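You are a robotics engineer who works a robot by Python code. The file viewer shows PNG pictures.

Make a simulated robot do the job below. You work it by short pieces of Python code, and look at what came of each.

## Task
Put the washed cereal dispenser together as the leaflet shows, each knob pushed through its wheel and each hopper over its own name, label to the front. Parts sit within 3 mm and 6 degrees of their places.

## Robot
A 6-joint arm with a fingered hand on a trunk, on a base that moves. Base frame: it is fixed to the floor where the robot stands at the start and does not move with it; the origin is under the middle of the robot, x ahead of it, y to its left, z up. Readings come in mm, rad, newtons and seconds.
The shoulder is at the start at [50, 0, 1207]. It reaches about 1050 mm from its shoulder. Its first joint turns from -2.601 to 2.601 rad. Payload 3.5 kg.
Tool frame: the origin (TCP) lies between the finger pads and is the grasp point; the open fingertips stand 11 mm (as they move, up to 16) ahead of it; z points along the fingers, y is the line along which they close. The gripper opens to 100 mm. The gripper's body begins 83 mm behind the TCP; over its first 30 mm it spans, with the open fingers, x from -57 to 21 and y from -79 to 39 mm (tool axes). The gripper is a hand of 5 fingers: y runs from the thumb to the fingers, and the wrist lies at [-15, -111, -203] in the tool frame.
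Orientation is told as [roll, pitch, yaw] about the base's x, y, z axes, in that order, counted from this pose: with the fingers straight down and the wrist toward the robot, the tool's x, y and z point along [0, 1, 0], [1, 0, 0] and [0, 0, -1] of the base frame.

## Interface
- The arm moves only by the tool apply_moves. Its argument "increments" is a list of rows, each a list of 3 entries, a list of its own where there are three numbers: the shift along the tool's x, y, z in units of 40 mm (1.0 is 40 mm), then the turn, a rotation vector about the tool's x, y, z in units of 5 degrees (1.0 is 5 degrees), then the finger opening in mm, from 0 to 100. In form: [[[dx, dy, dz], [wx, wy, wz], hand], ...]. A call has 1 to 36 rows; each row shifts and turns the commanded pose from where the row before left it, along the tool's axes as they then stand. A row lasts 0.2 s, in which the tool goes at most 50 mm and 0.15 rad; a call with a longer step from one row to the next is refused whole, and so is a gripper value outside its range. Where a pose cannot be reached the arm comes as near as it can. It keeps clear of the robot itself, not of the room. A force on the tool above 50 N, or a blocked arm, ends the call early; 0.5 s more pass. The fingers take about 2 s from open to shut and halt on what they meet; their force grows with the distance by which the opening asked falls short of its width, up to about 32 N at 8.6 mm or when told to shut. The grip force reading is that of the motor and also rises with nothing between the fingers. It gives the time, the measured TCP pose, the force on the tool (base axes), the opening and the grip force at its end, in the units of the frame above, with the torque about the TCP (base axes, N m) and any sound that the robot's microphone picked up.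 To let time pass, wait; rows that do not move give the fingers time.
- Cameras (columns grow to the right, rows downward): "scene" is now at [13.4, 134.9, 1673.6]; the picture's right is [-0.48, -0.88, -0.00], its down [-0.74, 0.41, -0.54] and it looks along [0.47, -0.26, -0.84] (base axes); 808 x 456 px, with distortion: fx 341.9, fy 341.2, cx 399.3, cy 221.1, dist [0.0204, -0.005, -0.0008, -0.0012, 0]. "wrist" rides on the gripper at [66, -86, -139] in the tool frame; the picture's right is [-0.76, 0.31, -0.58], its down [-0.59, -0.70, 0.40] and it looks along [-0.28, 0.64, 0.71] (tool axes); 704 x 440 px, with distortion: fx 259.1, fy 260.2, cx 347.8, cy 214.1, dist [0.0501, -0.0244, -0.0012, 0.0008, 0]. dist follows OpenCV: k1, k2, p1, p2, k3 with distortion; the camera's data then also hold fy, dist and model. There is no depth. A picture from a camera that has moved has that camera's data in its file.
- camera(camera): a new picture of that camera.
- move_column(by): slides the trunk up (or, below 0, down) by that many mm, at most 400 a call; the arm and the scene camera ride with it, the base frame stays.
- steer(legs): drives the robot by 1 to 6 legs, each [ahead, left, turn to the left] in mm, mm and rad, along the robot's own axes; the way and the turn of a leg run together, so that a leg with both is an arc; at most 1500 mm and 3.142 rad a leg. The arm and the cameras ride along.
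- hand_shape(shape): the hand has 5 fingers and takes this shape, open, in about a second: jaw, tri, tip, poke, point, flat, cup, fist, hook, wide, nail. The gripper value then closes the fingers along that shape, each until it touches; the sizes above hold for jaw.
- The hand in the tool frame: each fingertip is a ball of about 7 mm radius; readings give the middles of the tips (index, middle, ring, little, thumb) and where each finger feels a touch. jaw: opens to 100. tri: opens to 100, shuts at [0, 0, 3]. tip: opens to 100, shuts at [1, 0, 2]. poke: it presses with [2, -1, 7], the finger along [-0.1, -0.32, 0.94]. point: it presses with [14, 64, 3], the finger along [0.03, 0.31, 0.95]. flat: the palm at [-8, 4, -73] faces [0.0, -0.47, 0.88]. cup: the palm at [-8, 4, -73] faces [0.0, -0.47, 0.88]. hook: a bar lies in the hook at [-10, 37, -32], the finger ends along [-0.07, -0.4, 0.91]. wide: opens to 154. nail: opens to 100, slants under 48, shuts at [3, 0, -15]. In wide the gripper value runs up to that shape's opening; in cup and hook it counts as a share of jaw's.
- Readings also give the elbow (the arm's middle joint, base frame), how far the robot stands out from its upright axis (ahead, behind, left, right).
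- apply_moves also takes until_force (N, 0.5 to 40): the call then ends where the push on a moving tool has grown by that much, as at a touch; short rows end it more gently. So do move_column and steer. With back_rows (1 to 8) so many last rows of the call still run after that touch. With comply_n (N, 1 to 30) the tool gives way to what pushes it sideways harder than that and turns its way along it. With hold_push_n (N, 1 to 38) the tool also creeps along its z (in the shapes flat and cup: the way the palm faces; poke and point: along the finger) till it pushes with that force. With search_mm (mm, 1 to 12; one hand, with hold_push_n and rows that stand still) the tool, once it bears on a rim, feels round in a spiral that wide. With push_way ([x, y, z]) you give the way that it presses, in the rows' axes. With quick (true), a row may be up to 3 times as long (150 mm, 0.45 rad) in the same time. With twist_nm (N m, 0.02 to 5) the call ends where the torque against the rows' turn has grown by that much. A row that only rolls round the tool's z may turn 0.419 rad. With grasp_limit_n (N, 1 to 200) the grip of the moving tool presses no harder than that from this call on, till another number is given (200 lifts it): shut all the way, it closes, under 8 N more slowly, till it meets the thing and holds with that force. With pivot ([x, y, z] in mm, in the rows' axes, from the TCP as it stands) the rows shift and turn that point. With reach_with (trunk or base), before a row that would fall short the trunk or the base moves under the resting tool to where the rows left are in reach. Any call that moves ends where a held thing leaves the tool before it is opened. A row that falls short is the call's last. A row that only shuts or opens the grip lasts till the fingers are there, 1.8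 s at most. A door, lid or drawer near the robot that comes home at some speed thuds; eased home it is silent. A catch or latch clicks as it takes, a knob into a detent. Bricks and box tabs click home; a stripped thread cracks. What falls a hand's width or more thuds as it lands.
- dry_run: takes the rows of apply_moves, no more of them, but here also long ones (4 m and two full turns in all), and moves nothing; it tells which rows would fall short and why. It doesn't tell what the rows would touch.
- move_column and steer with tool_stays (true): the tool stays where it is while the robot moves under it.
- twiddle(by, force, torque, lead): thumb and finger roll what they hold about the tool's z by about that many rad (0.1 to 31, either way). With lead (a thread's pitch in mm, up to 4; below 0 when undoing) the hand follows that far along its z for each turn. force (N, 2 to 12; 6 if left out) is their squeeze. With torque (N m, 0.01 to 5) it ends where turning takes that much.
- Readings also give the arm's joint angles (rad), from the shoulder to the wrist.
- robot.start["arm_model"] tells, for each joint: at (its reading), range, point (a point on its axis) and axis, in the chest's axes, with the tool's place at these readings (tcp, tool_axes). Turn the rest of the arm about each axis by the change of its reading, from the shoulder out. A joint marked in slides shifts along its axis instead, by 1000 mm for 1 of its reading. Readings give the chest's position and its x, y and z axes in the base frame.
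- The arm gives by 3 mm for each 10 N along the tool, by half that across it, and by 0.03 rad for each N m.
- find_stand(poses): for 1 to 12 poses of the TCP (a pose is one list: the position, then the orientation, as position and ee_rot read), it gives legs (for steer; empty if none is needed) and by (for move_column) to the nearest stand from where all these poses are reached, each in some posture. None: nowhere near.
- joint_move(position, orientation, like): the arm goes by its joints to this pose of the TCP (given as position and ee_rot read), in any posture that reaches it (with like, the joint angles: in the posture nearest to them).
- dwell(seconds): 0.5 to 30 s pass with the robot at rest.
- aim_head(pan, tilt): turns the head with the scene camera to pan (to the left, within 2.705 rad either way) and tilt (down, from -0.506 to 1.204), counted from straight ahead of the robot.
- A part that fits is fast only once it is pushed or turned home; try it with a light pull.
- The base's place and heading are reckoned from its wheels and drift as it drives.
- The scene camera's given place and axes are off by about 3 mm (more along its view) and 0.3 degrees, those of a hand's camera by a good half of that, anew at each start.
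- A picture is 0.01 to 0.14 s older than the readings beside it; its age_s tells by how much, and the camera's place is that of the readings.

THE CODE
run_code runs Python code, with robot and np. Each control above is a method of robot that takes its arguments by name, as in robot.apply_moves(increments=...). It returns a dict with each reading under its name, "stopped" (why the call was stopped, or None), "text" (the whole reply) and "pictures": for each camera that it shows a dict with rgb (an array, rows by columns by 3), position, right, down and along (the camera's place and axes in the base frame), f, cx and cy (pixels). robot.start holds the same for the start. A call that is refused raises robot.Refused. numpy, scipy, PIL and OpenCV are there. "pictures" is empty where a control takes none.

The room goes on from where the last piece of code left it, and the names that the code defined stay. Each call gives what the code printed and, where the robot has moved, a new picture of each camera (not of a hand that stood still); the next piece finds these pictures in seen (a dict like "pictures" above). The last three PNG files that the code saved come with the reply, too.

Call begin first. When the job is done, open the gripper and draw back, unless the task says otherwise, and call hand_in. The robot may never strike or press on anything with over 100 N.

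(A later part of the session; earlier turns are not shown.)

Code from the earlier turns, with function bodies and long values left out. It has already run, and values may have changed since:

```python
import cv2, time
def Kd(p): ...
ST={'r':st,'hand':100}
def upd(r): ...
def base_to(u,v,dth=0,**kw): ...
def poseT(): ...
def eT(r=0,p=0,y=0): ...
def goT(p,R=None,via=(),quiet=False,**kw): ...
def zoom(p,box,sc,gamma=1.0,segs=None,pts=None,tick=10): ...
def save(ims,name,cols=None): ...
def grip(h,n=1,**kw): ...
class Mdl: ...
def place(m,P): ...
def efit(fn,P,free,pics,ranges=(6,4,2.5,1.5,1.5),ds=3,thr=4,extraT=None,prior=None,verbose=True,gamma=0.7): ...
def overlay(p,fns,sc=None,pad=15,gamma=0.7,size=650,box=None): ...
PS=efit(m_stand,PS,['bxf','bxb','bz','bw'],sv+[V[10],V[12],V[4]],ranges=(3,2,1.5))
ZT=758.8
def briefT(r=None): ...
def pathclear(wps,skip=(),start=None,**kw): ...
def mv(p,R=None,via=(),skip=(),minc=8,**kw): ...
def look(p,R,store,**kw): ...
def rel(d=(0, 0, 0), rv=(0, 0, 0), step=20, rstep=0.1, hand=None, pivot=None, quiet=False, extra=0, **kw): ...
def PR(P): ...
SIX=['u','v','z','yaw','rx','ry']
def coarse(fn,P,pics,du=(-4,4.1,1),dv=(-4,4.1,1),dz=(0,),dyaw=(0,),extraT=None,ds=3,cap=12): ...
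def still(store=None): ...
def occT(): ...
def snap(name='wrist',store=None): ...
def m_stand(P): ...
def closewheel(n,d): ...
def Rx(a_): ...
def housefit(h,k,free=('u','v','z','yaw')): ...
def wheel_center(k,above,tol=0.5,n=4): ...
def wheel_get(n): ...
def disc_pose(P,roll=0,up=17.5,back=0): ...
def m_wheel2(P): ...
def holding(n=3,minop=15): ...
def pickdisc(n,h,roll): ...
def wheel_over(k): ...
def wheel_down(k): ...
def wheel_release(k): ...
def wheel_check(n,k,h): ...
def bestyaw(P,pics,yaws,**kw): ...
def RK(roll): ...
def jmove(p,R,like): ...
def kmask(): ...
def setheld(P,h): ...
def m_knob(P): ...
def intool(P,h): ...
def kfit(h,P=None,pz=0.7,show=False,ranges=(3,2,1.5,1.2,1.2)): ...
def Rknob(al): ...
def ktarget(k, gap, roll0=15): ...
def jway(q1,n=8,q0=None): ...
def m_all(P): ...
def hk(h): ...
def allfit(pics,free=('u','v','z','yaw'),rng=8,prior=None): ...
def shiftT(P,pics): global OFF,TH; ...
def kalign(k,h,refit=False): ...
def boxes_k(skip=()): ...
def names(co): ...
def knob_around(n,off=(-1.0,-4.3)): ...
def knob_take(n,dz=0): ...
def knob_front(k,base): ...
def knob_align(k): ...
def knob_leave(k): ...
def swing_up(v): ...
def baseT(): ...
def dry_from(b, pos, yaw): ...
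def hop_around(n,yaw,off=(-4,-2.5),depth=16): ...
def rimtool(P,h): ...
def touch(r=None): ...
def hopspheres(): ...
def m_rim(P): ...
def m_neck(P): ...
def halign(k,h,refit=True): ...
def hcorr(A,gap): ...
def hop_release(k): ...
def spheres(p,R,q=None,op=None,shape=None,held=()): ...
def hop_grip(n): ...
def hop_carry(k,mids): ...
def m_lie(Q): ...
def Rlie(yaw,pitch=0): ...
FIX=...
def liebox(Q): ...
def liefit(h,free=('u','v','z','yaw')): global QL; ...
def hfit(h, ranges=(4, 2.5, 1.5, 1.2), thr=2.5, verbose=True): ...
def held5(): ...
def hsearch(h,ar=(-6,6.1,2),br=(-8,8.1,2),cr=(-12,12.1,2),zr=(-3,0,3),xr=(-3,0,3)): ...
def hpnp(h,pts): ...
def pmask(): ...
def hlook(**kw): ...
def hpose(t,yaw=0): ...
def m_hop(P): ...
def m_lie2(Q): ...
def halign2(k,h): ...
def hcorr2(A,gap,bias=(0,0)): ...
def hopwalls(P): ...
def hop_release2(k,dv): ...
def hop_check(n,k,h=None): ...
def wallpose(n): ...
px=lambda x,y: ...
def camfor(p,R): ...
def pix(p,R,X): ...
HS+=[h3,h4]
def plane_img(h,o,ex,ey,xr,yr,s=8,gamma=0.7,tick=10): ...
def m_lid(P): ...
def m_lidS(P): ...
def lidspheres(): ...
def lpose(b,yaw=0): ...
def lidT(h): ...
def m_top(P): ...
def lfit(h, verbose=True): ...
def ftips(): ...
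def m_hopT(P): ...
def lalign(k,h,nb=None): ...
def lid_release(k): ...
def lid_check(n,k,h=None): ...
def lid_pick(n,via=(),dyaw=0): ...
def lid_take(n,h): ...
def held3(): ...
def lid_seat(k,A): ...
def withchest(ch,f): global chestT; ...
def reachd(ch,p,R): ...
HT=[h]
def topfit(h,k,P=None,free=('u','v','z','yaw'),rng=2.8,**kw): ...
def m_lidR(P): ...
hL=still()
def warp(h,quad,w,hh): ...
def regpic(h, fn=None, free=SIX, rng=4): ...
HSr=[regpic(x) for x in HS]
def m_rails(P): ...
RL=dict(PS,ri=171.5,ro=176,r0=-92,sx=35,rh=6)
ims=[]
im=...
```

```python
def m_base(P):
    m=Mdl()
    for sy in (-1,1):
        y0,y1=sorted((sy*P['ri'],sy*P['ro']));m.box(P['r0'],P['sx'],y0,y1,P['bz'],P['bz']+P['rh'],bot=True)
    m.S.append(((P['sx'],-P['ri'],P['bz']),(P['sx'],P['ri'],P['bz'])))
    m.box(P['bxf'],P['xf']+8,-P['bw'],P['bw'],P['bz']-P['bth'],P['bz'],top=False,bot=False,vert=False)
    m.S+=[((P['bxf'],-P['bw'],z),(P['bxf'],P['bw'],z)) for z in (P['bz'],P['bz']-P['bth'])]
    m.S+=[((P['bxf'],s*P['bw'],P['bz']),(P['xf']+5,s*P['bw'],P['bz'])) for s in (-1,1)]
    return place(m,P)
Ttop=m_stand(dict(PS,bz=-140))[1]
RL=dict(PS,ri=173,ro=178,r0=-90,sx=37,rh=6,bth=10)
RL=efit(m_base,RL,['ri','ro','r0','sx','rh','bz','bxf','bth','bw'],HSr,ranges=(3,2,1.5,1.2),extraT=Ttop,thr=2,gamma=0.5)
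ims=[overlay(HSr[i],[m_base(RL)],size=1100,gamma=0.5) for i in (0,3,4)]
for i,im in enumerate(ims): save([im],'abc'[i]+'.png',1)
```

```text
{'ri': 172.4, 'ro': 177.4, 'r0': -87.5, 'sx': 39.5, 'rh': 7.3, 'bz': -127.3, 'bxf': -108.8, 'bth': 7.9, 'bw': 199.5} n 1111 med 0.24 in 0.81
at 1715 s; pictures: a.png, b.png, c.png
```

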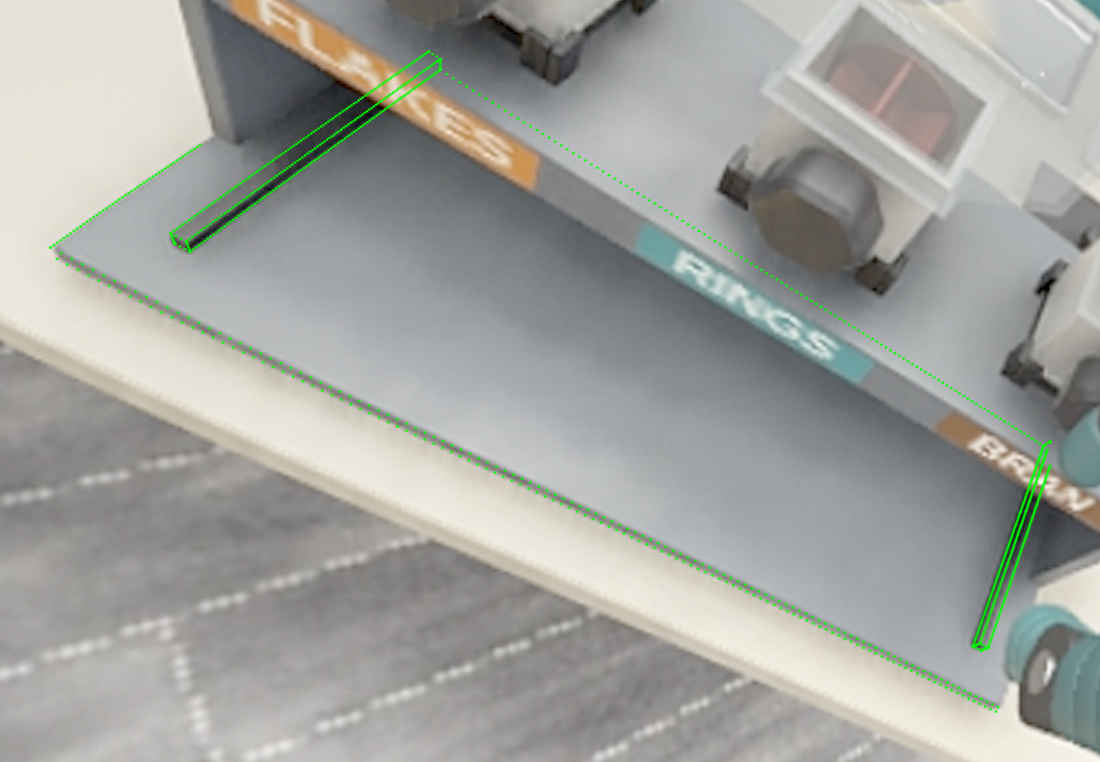

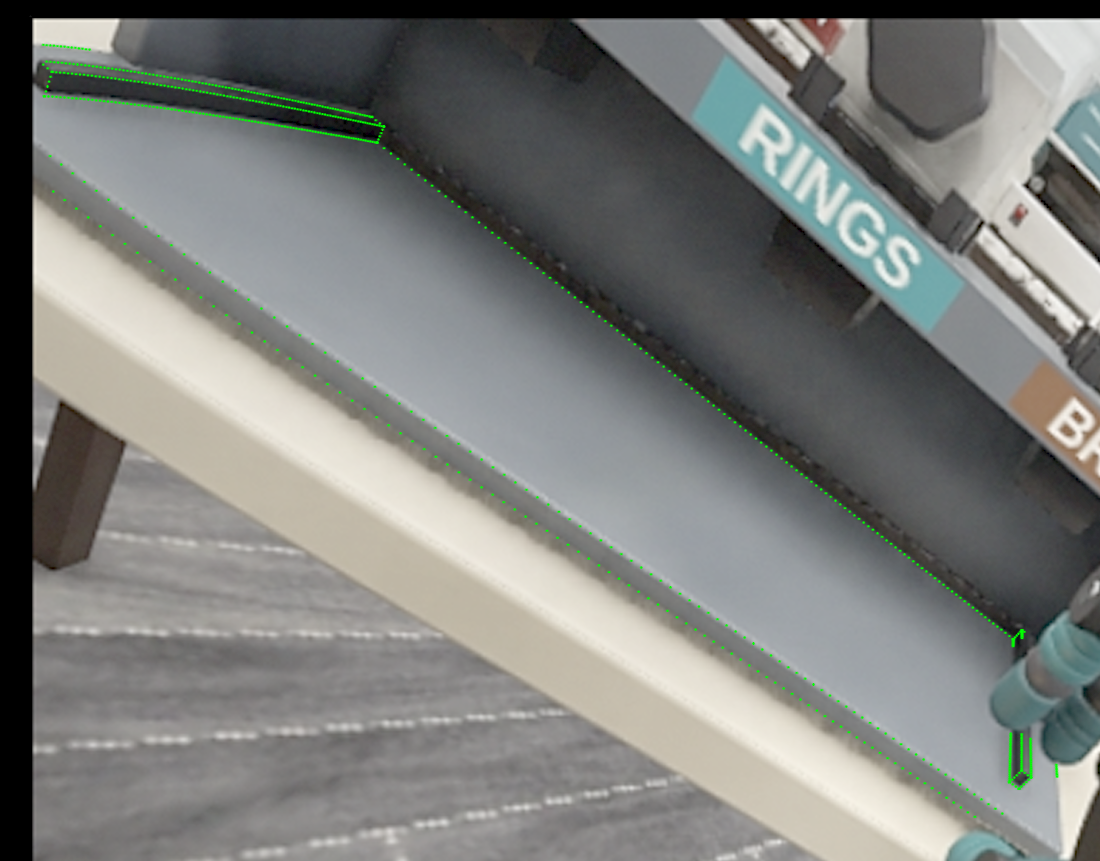

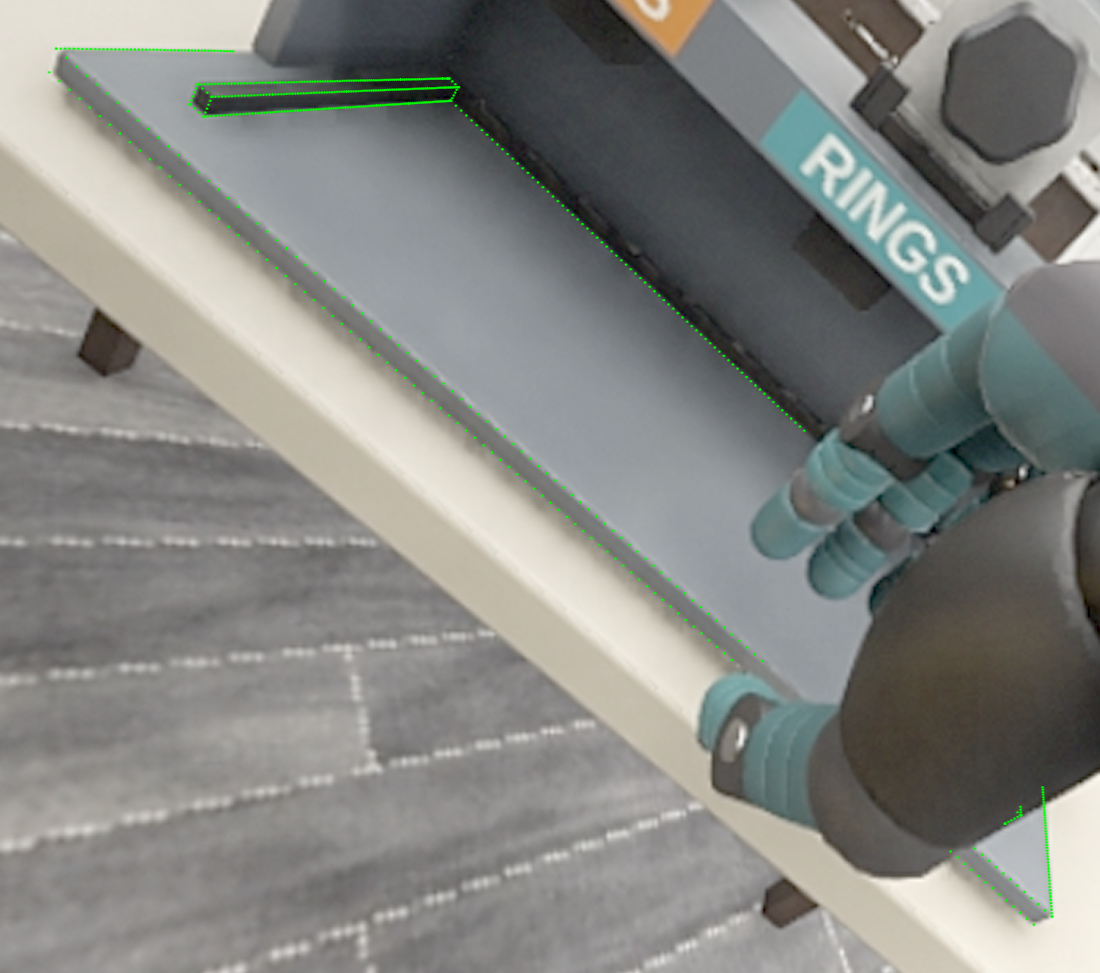

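```python
print(len(HT),[x['position'].round() for x in HT])
ims=[plane_img(HT[i],(1055,-224,770),(0,-1,0),(1,0,0),(-190,190),(-85,80),s=4.5,gamma=1.0) for i in (-1,-2)]
save(ims,'a.png',1)
```

```text
7 [array([ 679., -612., 1366.]), array([ 769., -617., 1298.]), array([ 818., -570., 1156.]), array([ 824., -537.,  954.]), array([ 762., -382., 1359.]), array([ 777., -387., 1366.]), array([ 801., -455., 1117.])]
at 1715 s; pictures: a.png
```

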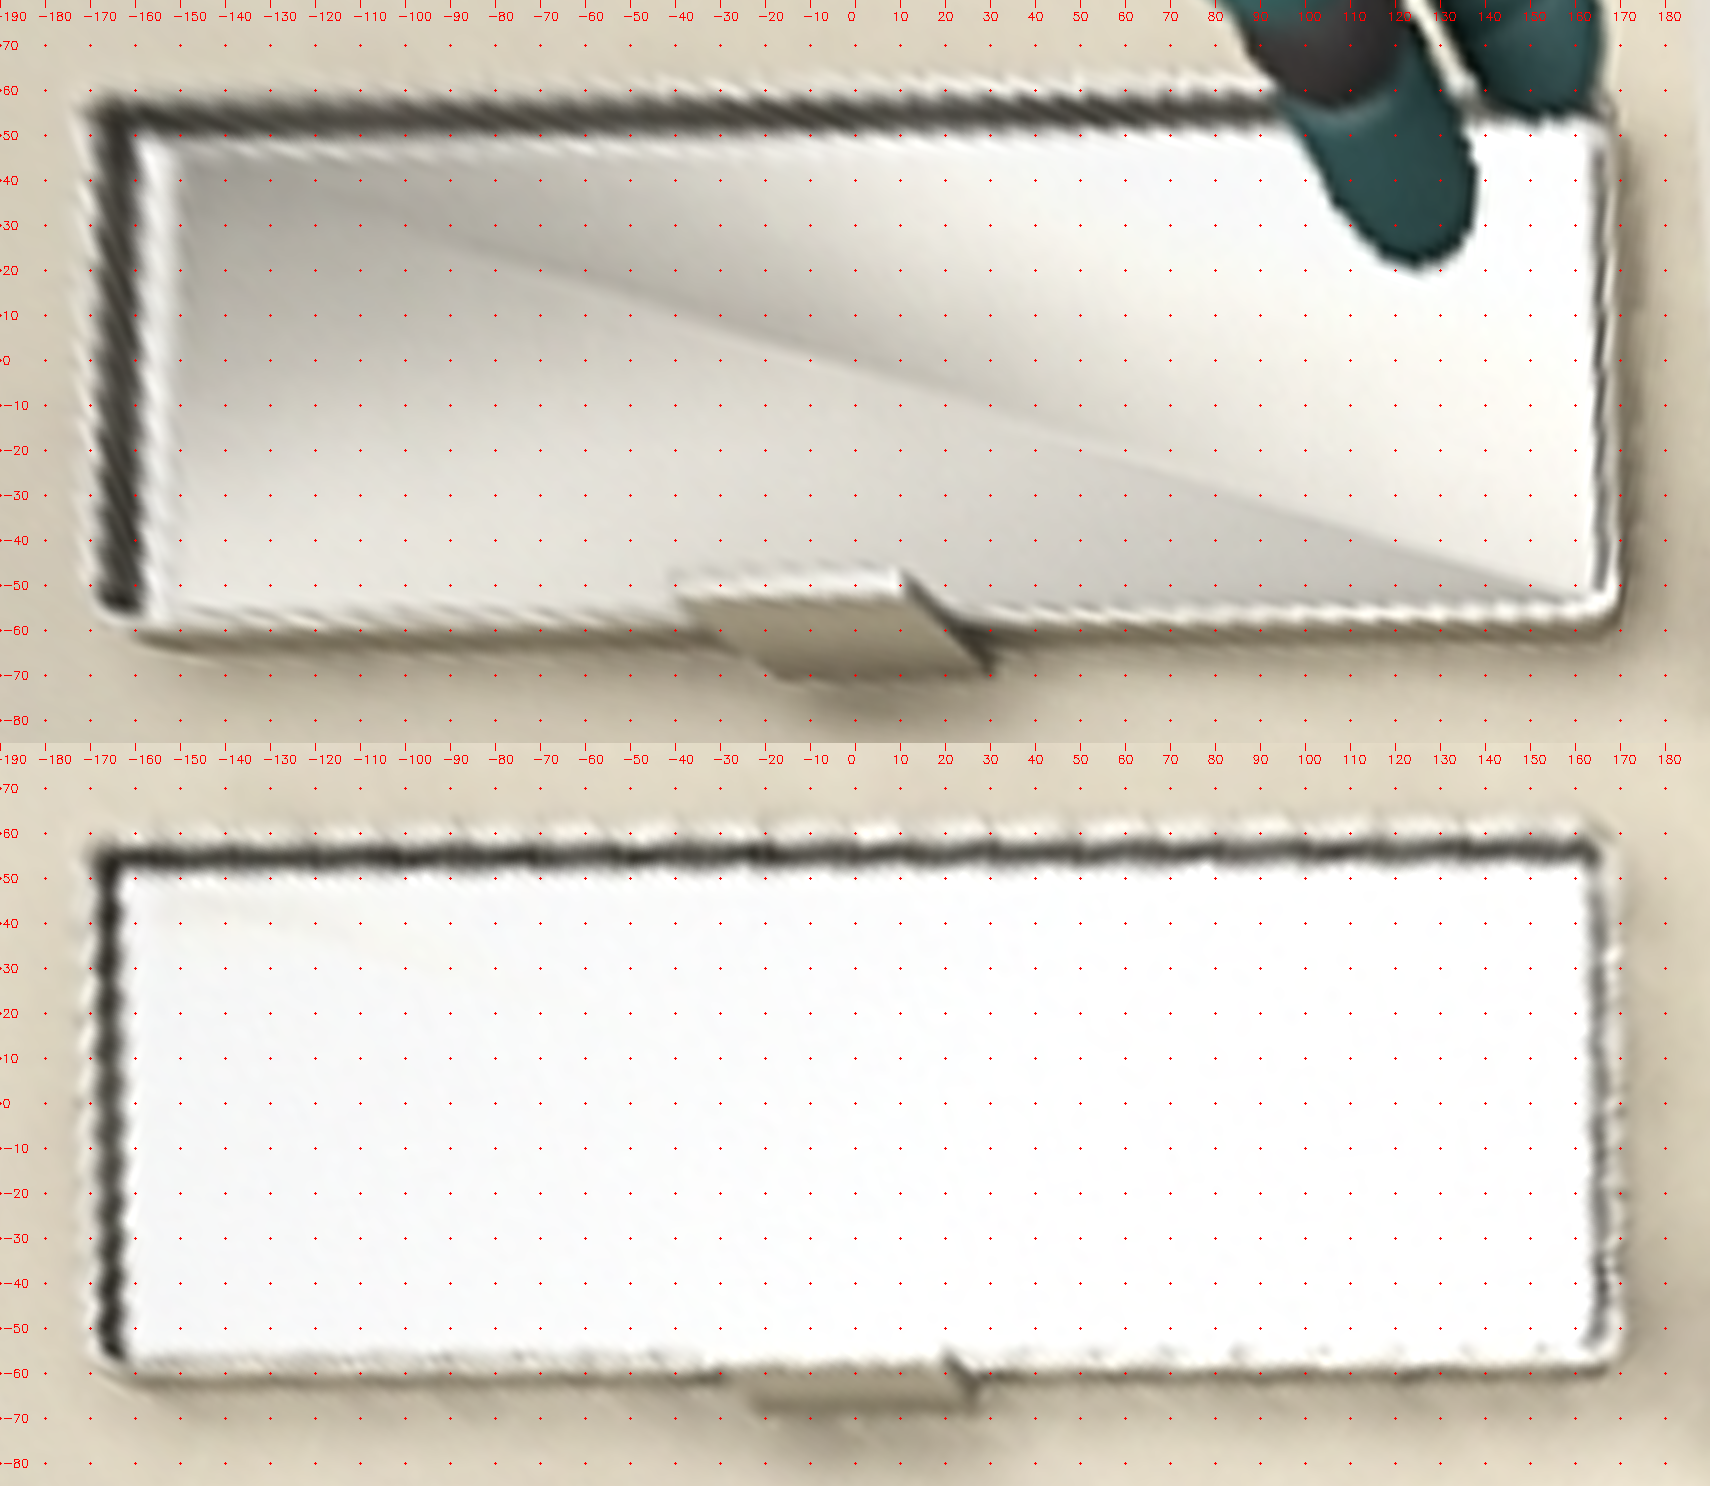

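```python
g=im_=warp(hL,[(222,146),(330,228),(293,275),(182,200)],800,396).astype(float).mean(2)
def prof(x0,x1): return g[600:1070,x0:x1].mean(1)
for nm,(x0,x1) in dict(mid=(470,496),side=(250,400),rail=(124,134)).items():
    p_=prof(x0,x1);d_=np.gradient(cv2.GaussianBlur(p_[:,None],(0,0),1.5)[:,0])
    pk=[(600+i,round(d_[i],1)) for i in range(1,len(d_)-1) if abs(d_[i])>1.2 and abs(d_[i])>=abs(d_[i-1]) and abs(d_[i])>abs(d_[i+1])]
    print(nm,pk)
def m_tray(P):
    m=Mdl();a_,b_,hr,w=P['a'],P['b'],P['hr'],P['w']
    m.loop(m.rect(-b_,b_,-a_,a_,hr));m.loop(m.rect(-b_+w,b_-w,-a_+w,a_-w,hr));m.cap(m.rect(-b_+w,b_-w,-a_+w,a_-w,2))
    m.box(-b_-P['tt'],-b_,-P['tw'],P['tw'],P['t0'],P['th'],bot=True)
    return place(m,P)
TR=dict(u=1055,v=-223,z=ZT,yaw=0.5,rx=0,ry=0,a=170,b=60,hr=11.5,w=3,tt=6,tw=25,t0=1,th=34)
TR=efit(m_tray,TR,['u','v','yaw','hr','th','tt','t0','a','b','w'],[HT[-1],HT[-2],HT[0],HT[1]],ranges=(2,1.5,1.2),prior=dict(a=1,b=1,w=1,tt=2,t0=2))
save([overlay(HT[-1],m_tray(TR),size=1000)],'a.png',1)
```

```text
mid [(620, np.float64(2.0)), (630, np.float64(-19.3)), (643, np.float64(1.6)), (697, np.float64(-1.9)), (781, np.float64(3.3)), (793, np.float64(-3.5)), (830, np.float64(6.4)), (839, np.float64(-5.4)), (910, np.float64(-1.4)), (922, np.float64(12.1)), (958, np.float64(1.3)), (969, np.float64(-14.7)), (980, np.float64(13.1)), (991, np.float64(-10.2)), (1020, np.float64(-2.5)), (1031, np.float64(19.6)), (1045, np.float64(-6.3)), (1056, np.float64(4.4))]
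side [(604, np.float64(10.1)), (631, np.float64(-17.7)), (642, np.float64(1.7)), (699, np.float64(-1.4)), (912, np.float64(-1.3)), (923, np.float64(13.1)), (972, np.float64(-13.5)), (983, np.float64(3.8)), (1021, np.float64(-2.2)), (1033, np.float64(19.2)), (1047, np.float64(-6.7)), (1057, np.float64(5.0))]
rail [(619, np.float64(2.2)), (630, np.float64(-17.4)), (690, np.float64(-1.9)), (922, np.float64(8.3)), (929, np.float64(-6.7)), (990, np.float64(5.3)), (999, np.float64(-2.2)), (1024, np.float64(-1.7)), (1035, np.float64(20.2)), (1049, np.float64(-7.7)), (1059, np.float64(5.1))]
{'u': 1054.4, 'v': -223.5, 'yaw': 0.4, 'hr': 11.8, 'th': 32.9, 'tt': 6.3, 't0': -0.1, 'a': 167.6, 'b': 58.6, 'w': 0.0} n 1437 med 0.21 in 0.86
at 1715 s; pictures: a.png
```

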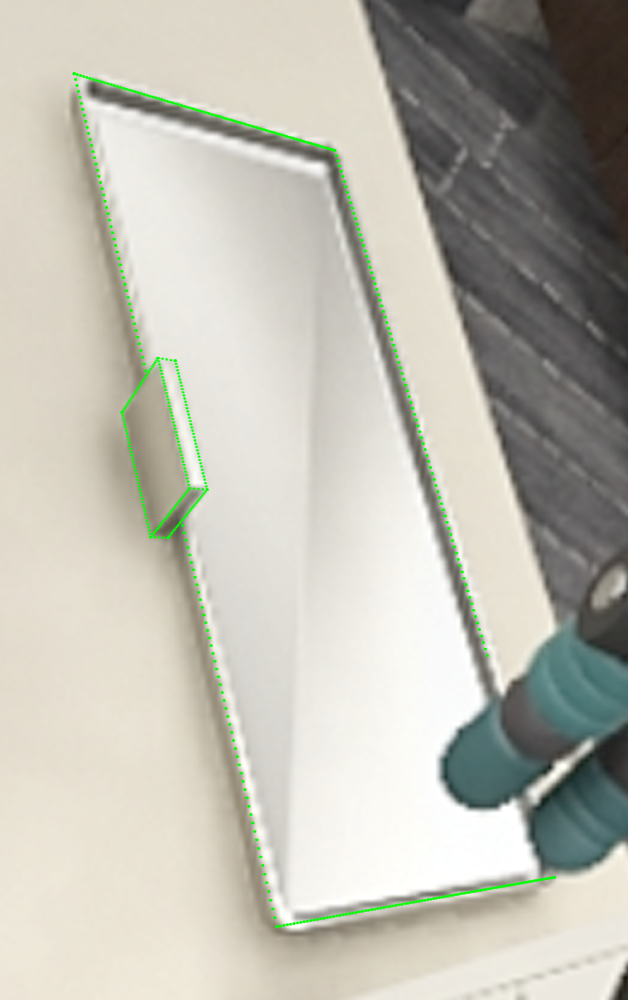

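```python
mv((840,-800,1260),eT(0,0,0),via=[((880,-790,1000),eT(0,0,0))],quiet=True,minc=25);briefT()
upd(robot.aim_head(pan=-0.3,tilt=0.85))
base_to(135,120);base_to(195,120);briefT()
hs=snap('scene');P=coarse(m_all,PS,[hs],(-24,24.1,1.5),(-24,24.1,1.5),dyaw=(-1,0,1));P=efit(m_all,P,['u','v','yaw'],[hs],ranges=(2.5,1.5,1.2));save([overlay(hs,m_all(P),size=800)],'b.png',1)
```

```text
T [ 835.9 -799.1 1261. ] rpy [ 0.1 -0.2 -0.5] F [-0.5  0.2 -1.1] Tq [-0.01  0.01  0.  ] op 41.7 gf 0.0 q [ 0.06  2.    0.    0.12  0.03 -1.36 -0.04] 
base [123.92 113.57   0.  ] 1.0572911855169616 None
base [196.41 119.75   0.  ] 1.4583616421085366 None
T [ 904.7  121.6 1260.3] rpy [ 0.1 -0.2  0.4] F [ 0.1 -0.5 -0.7] Tq [0.01 0.02 0.05] op 41.7 gf 0.1 q [ 0.06  2.    0.    0.12  0.03 -1.36 -0.04] 
{'u': 685.4, 'v': -303.4, 'yaw': -0.2} n 956 med 0.42 in 0.62
at 1725 s; pictures: scene, wrist, b.png
```

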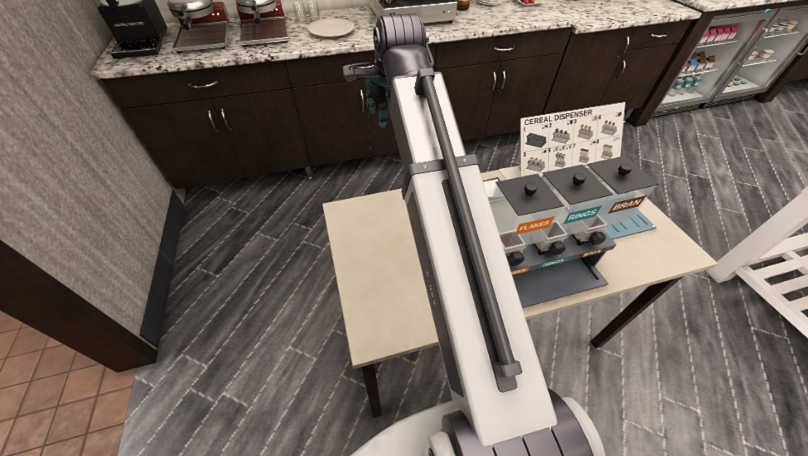

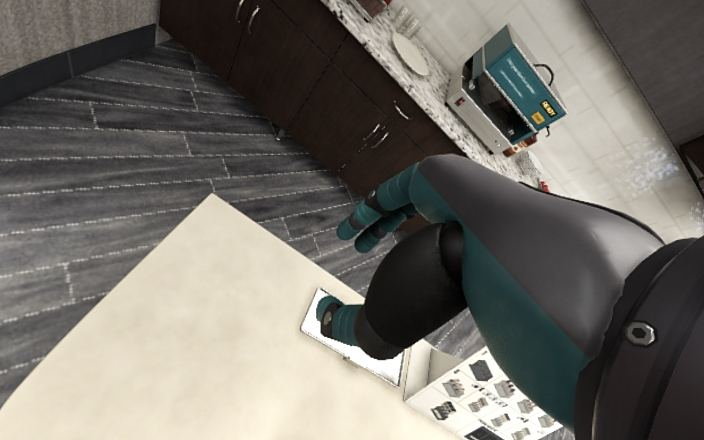

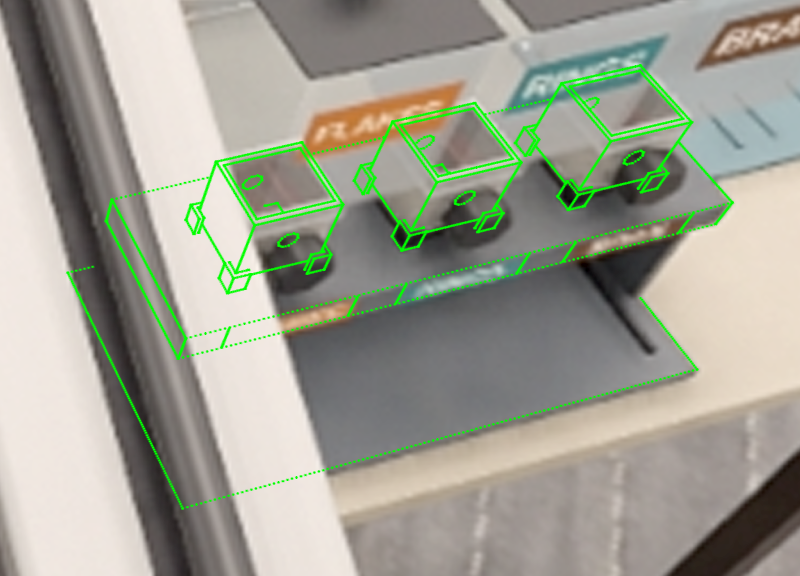

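```python
shiftT(P,[hs]);print(baseT())
mv((980,60,1000),eT(0,0,-45),via=[((930,130,1200),eT(0,0,-20))],quiet=True,minc=30);briefT();h=still();HT.append(h)
def m_trayI(P):
    # tray: inner rim edge and the tab
    m=Mdl();a_,b_,hr=P['a'],P['b'],P['hr']
    m.loop(m.rect(-b_,b_,-a_,a_,hr));m.cap(m.rect(-b_,b_,-a_,a_,2));m.box(P['tx']-P['tt']/2,P['tx']+P['tt']/2,-P['tw'],P['tw'],0,P['th'],bot=True)
    return place(m,P)
TR=dict(u=1054.4,v=-223.5,z=ZT,yaw=0.4,rx=0,ry=0,a=167.6,b=58.4,hr=11.8,tt=6.2,tw=25,tx=-61.8,th=33)
Q=coarse(m_trayI,TR,[h],(-8,8.1,0.8),(-8,8.1,0.8));Q=efit(m_trayI,Q,['u','v','yaw'],[h],ranges=(2,1.5,1.2))
save([overlay(h,m_trayI(Q),size=1000)],'a.png',1)
```

```text
[195.93 128.13]
T [979.9  61.8 999. ] rpy [  0.1   0.2 -45.1] F [ 0.8  0.6 -1. ] Tq [-0.02 -0.   -0.03] op 41.7 gf 0.1 q [ 0.03  1.56  0.    0.17 -0.48 -1.12  0.9 ] 
{'u': 1056.4, 'v': -219.5, 'yaw': 0.4} n 68 med 0.15 in 0.82
at 1729 s; pictures: scene, wrist, a.png
```

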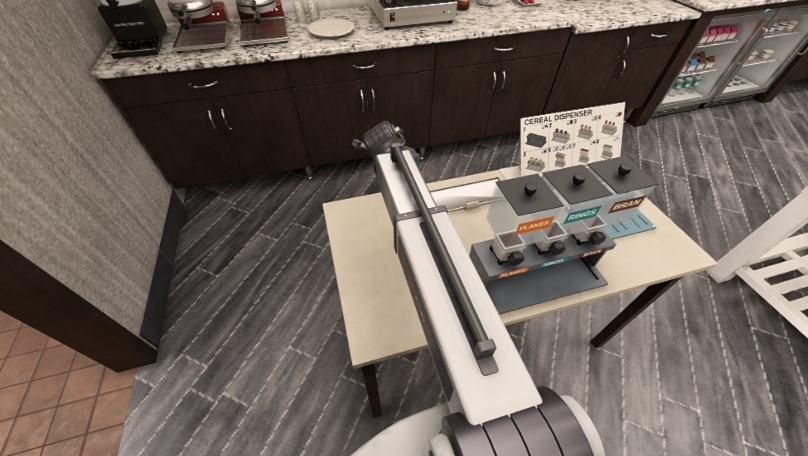

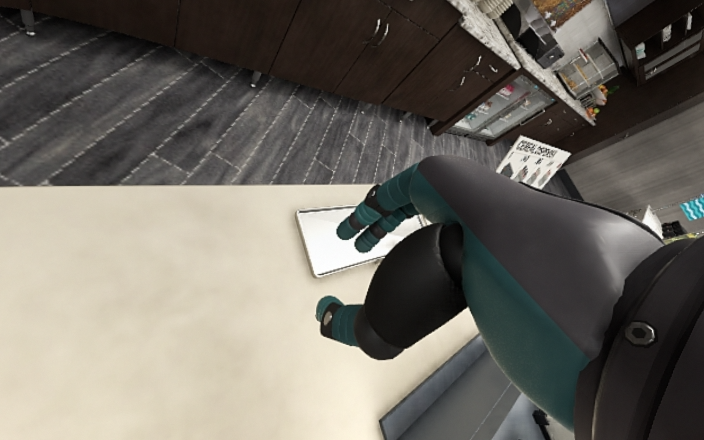

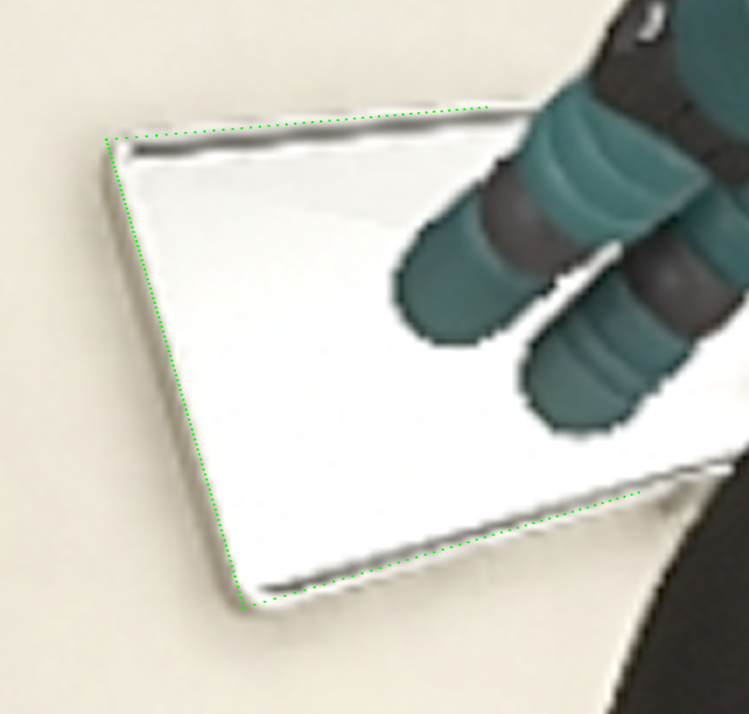

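```python
r=upd(robot.hand_shape(shape='poke'));print(r['opening'],ftips())
ST['hand']=float(np.clip(r['opening'],0,100));print(ST['hand'])
R=eT(0,0,-45);tip=np.array([2,-1,7.])
print(pathclear([(np.array([1055,-68,800.])-R@tip,R)],op=0))
goT(np.array([1055,-68,800.])-R@tip,R,via=[((1030,-20,900),R)],step=25);h=still();HT.append(h);print(ftips())
Q=coarse(m_trayI,Q,[h],(-5,5.1,0.8),(-5,5.1,0.8));Q=efit(m_trayI,Q,['u','v','yaw'],[h],ranges=(2,1.5,1.2))
save([overlay(h,m_trayI(Q),size=1000)],'a.png',1)
```

```text
0.0 fingertips: [[2.6, 4.9, 0.5], [-8.9, -10.8, -29.0], [-24.0, -13.5, -32.6], [-36.3, -12.4, -42.0], [12.0, 0.6, -36.0]]
0.0
(25.7, 'tray', [6.0, 8.0, 3.0], [1054.0, -70.0, 807.0])
T [1054.9  -71.1  807.9] rpy [ -0.2  -0.3 -44.9] F [ 0.  -0.2 -0.5] Tq [-0.04 -0.02  0.01] op 0.0 gf 0.1 q [ 0.21  1.31  0.    0.28 -0.49 -0.81  0.85] 
fingertips: [[3.9, 1.9, -0.6], [-8.0, -10.8, -32.2], [-23.4, -17.2, -41.5], [-34.1, -15.9, -49.2], [6.3, -2.9, -39.5]]
{'u': 1055.6, 'v': -219.5, 'yaw': 0.1} n 55 med 0.15 in 0.91
at 1734 s; pictures: scene, wrist, a.png
```

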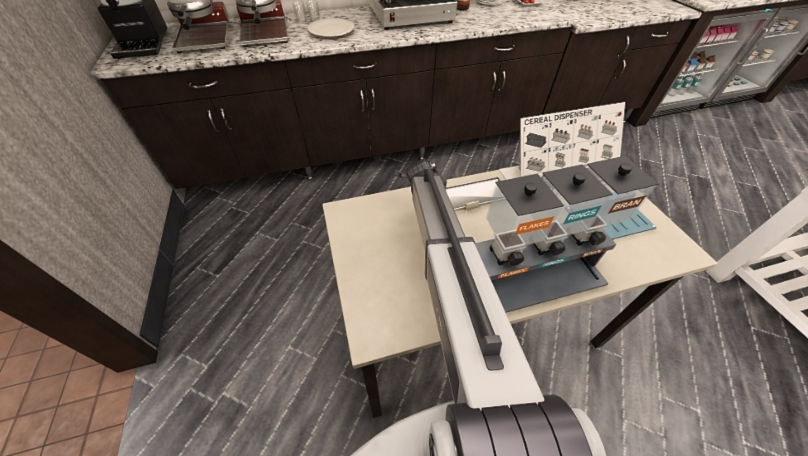

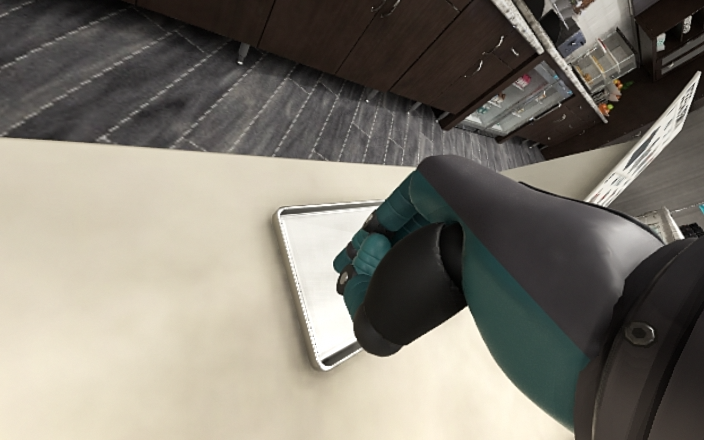

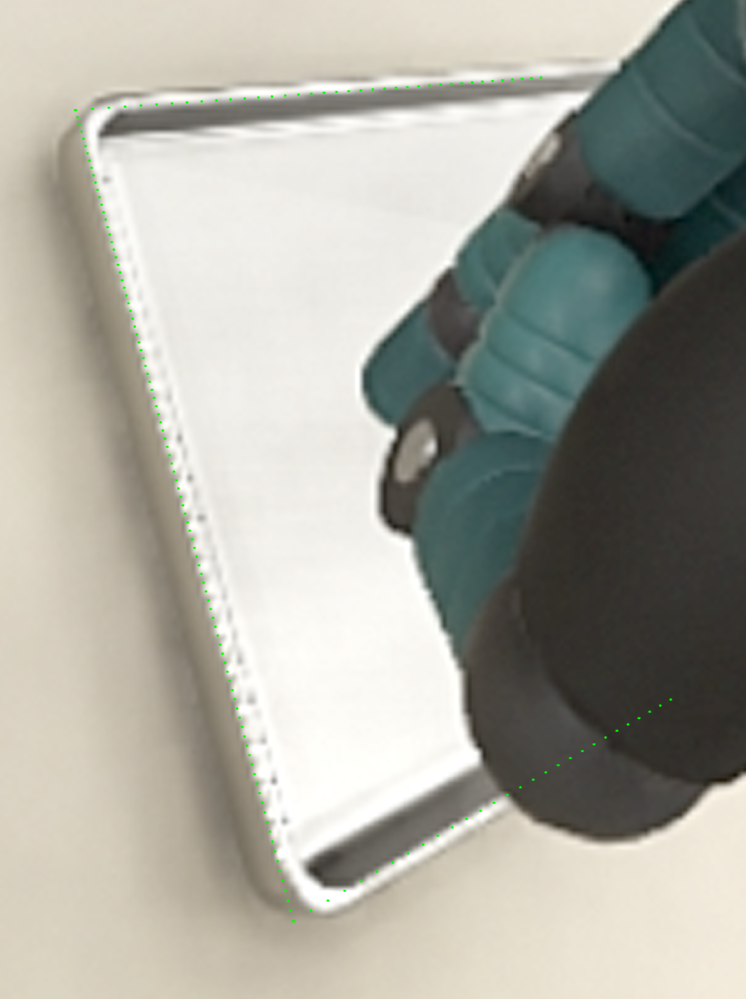

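```python
rel((-3,2,-28),step=10,quiet=True,until_force=3)
r=rel((0,0,-16),step=1.5,until_force=1.5,extra=3);print(r['stopped'])
r=rel((0,30,0),step=4,until_force=8,extra=3);print(r['stopped']);print(ftips())
```

```text
T [1050.9  -70.5  770.7] rpy [ -0.2  -0.4 -44.9] F [-0.6  0.3  0.3] Tq [-0.    0.01  0.04] op 0.0 gf 0.1 q [ 0.21  1.26  0.    0.28 -0.52 -0.77  0.89] STOP: stopped in row 7: the force on the tool changed by as much as was asked; the commanded pose now lies on the row's line, as far along as the tool got
    touch: [[5.7, 4.4, 7.6], -, -, -, -]
    stopped in row 7: the force on the tool changed by as much as was asked; the commanded pose now lies on the row's line, as far along as the tool got
stopped in row 7: the force on the tool changed by as much as was asked; the commanded pose now lies on the row's line, as far along as the tool got
T [1050.2  -39.2  772.5] rpy [ -0.2  -0.4 -44.9] F [ 0.7 -1.3 -0.8] Tq [ 0.02 -0.01  0.  ] op 0.0 gf 0.0 q [ 0.17  1.26  0.    0.28 -0.54 -0.79  0.94] 
    mean force: [-0.29, -0.69, -0.01]
    touch: [[6.8, -3.6, 0.5], -, -, -, -]
None
fingertips: [[3.0, 1.0, -0.3], [-8.0, -10.8, -32.2], [-23.4, -17.2, -41.5], [-34.1, -15.9, -49.2], [6.3, -2.9, -39.5]]
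at 1740 s; pictures: scene, wrist
```

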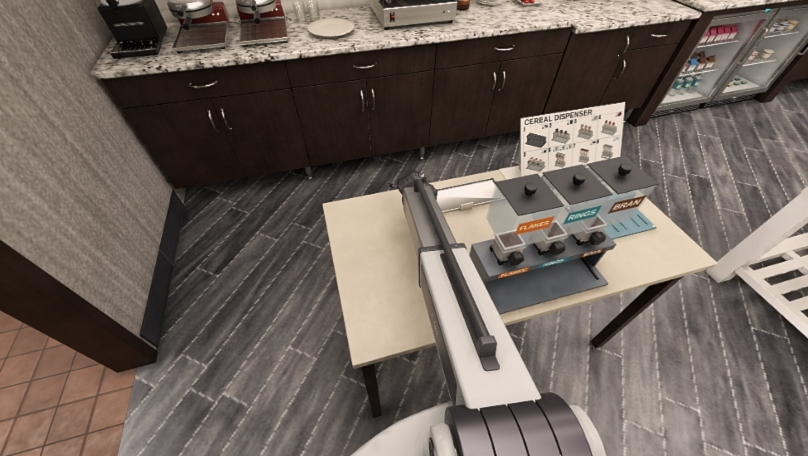

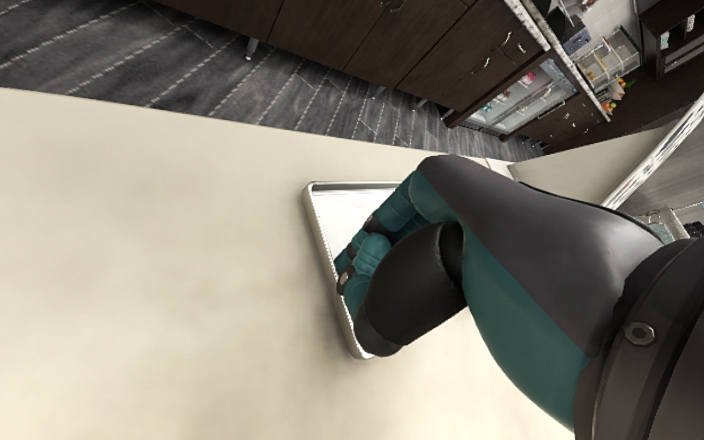

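```python
rel((0,0,-1.0),quiet=True)
for i in range(4):
    p,_=poseT();r=rel((1050.5-p[0],72,771.3-p[2]),step=5,until_force=6,extra=2)
    if r['stopped'] or 'no touch' in touch(): break
h=still()
```

```text
T [1050.2   32.9  770.5] rpy [ -0.2  -0.4 -44.9] F [ 0.3 -0.1 -0.8] Tq [0.   0.   0.01] op 0.0 gf 0.0 q [ 0.07  1.25  0.    0.27 -0.59 -0.83  1.05] 
    mean force: [0.01, -0.66, -0.03]
    touch: [[8.1, -10.5, -3.2], -, -, -, -]
T [1050.5  102.4  773.5] rpy [ -0.2  -0.4 -44.9] F [ 0.2 -0.6 -0.4] Tq [-0.02 -0.01  0.  ] op 0.0 gf 0.1 q [-0.03  1.26  0.    0.27 -0.62 -0.89  1.15] 
    mean force: [-0.07, -0.99, 0.1]
    touch: [[7.6, -10.5, -1.0], -, -, -, -]
T [1049.7  177.8  770.6] rpy [ -0.2  -0.4 -44.9] F [-0.1 -1.   0.5] Tq [-0.01  0.02  0.01] op 0.0 gf 0.1 q [-0.13  1.26  0.    0.28 -0.65 -0.95  1.25] 
    mean force: [0.04, -0.75, 0.38]
    touch: [[7.4, -11.7, -2.8], -, -, -, -]
T [1050.7  248.5  771.6] rpy [ -0.3  -0.4 -44.9] F [-0.3 -2.  -0.2] Tq [-0.01 -0.01  0.01] op 0.0 gf 0.2 q [-0.22  1.26  0.    0.3  -0.66 -1.01  1.33] 
    mean force: [-0.28, -0.39, 0.52]
    touch: [[7.8, -12.0, -1.8], -, -, -, -]
at 1756 s; pictures: scene, wrist
```

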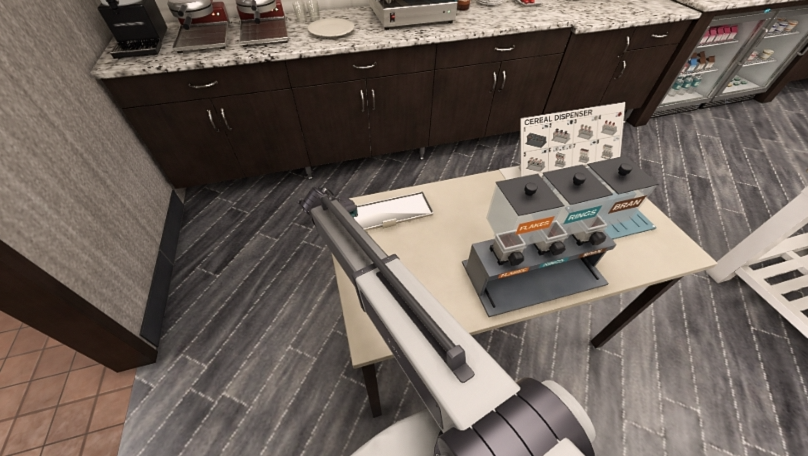

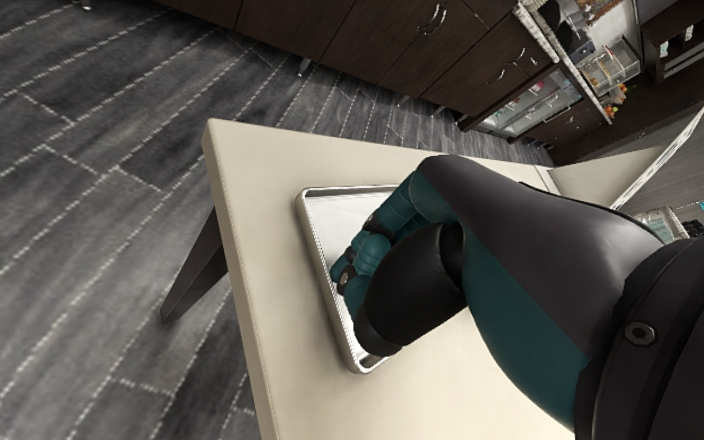

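```python
rel((0,-8,1),step=4,quiet=True);rel((0,-3,60),step=10,quiet=True,until_force=3)
FIX[:]=[b for b in FIX if not b[0].startswith('tray')]
mv((1000,120,920),eT(0,0,0),quiet=True)
r=upd(robot.hand_shape(shape='jaw'));grip(40,4)
HU=[]
for p,e in [((990,-60,900),(0,0,10)),((960,10,850),(0,0,0)),((992,95,840),(0,0,0))]:
    HU.append(look(p,eT(*e),None))
hs=snap('scene')
TR.update(v=96,u=1052,yaw=0)
Q=coarse(m_trayI,TR,HU[:2],(-14,14.1,1),(-14,14.1,1),dyaw=(-2,-1,0,1,2));Q=efit(m_trayI,Q,['u','v','yaw'],HU,ranges=(3,2,1.5,1.2))
for i in range(3): save([overlay(HU[i],m_trayI(Q),size=1000)],'abc'[i]+'.png',1)
```

```text
Traceback (most recent call last):
  File "code281", line 7, in <module>
    HU.append(look(p,eT(*e),None))
              ~~~~^^^^^^^^^^^^^^^
  File "code35", line 3, in look
    mv(p,R,quiet=True,**kw);upd(robot.dwell(seconds=0.5));return snap(store=store)
    ~~^^^^^^^^^^^^^^^^^^^^^
  File "code34", line 76, in mv
    if c[0]<minc: raise RuntimeError('clearance %s'%(c,))
                  ^^^^^^^^^^^^^^^^^^^^^^^^^^^^^^^^^^^^^^^
RuntimeError: clearance (-7.5, 'lid2', [49.0, -223.0, -223.0], [990.0, -60.0, 900.0])
at 1765 s; pictures: scene, wrist
```

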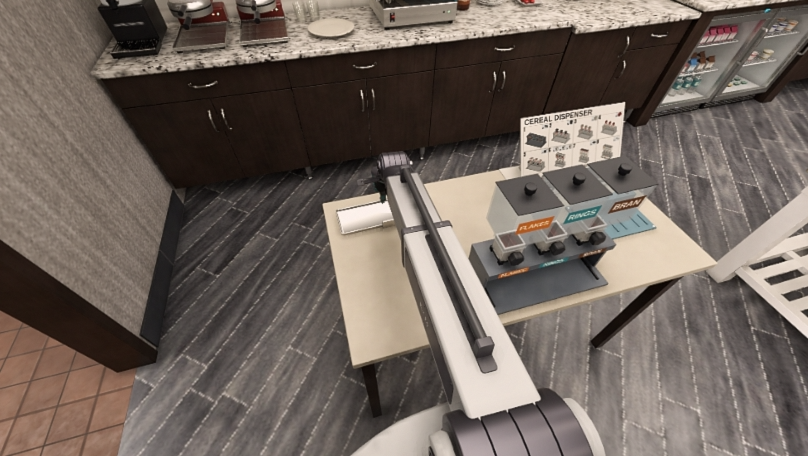

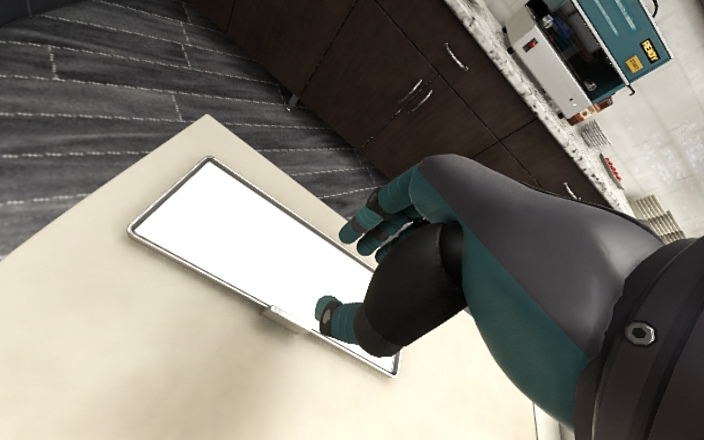

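```python
HU=[still()]
for p,e in [((1010,20,890),(0,0,0)),((950,50,850),(0,0,0)),((992,95,840),(0,0,0))]:
    HU.append(look(p,eT(*e),None,minc=25))
def m_tray(P):
    # rim: outer and inner top edges (straight parts), and the tab
    m=Mdl();hr=P['hr']
    for a_,b_ in ((P['a'],P['b']),(P['a']-P['w'],P['b']-P['w'])):
        m.S+=[((s*b_,-a_+9,hr),(s*b_,a_-9,hr)) for s in (-1,1)]+[((-b_+9,s*a_,hr),(b_-9,s*a_,hr)) for s in (-1,1)]
    m.cap(m.rect(-55,55,-165,165,2));m.box(P['tx']-P['tt']/2,P['tx']+P['tt']/2,-P['tw'],P['tw'],0,P['th'],bot=True)
    return place(m,P)
TR.update(v=96,u=1052,yaw=0,a=170,b=60,w=2.4)
Q=coarse(m_tray,TR,HU[:2],(-14,14.1,1),(-14,14.1,1),dyaw=(-2,-1,0,1,2));Q=efit(m_tray,Q,['u','v','yaw'],HU,ranges=(2,1.5,1.2))
for i in range(3): save([overlay(HU[i+1],m_tray(Q),size=1200,gamma=1.3)],'abc'[i]+'.png',1)
```

```text
{'u': 1053.9, 'v': 94.3, 'yaw': 1.1} n 929 med 0.59 in 0.51
at 1770 s; pictures: scene, wrist, a.png, b.png, c.png
```

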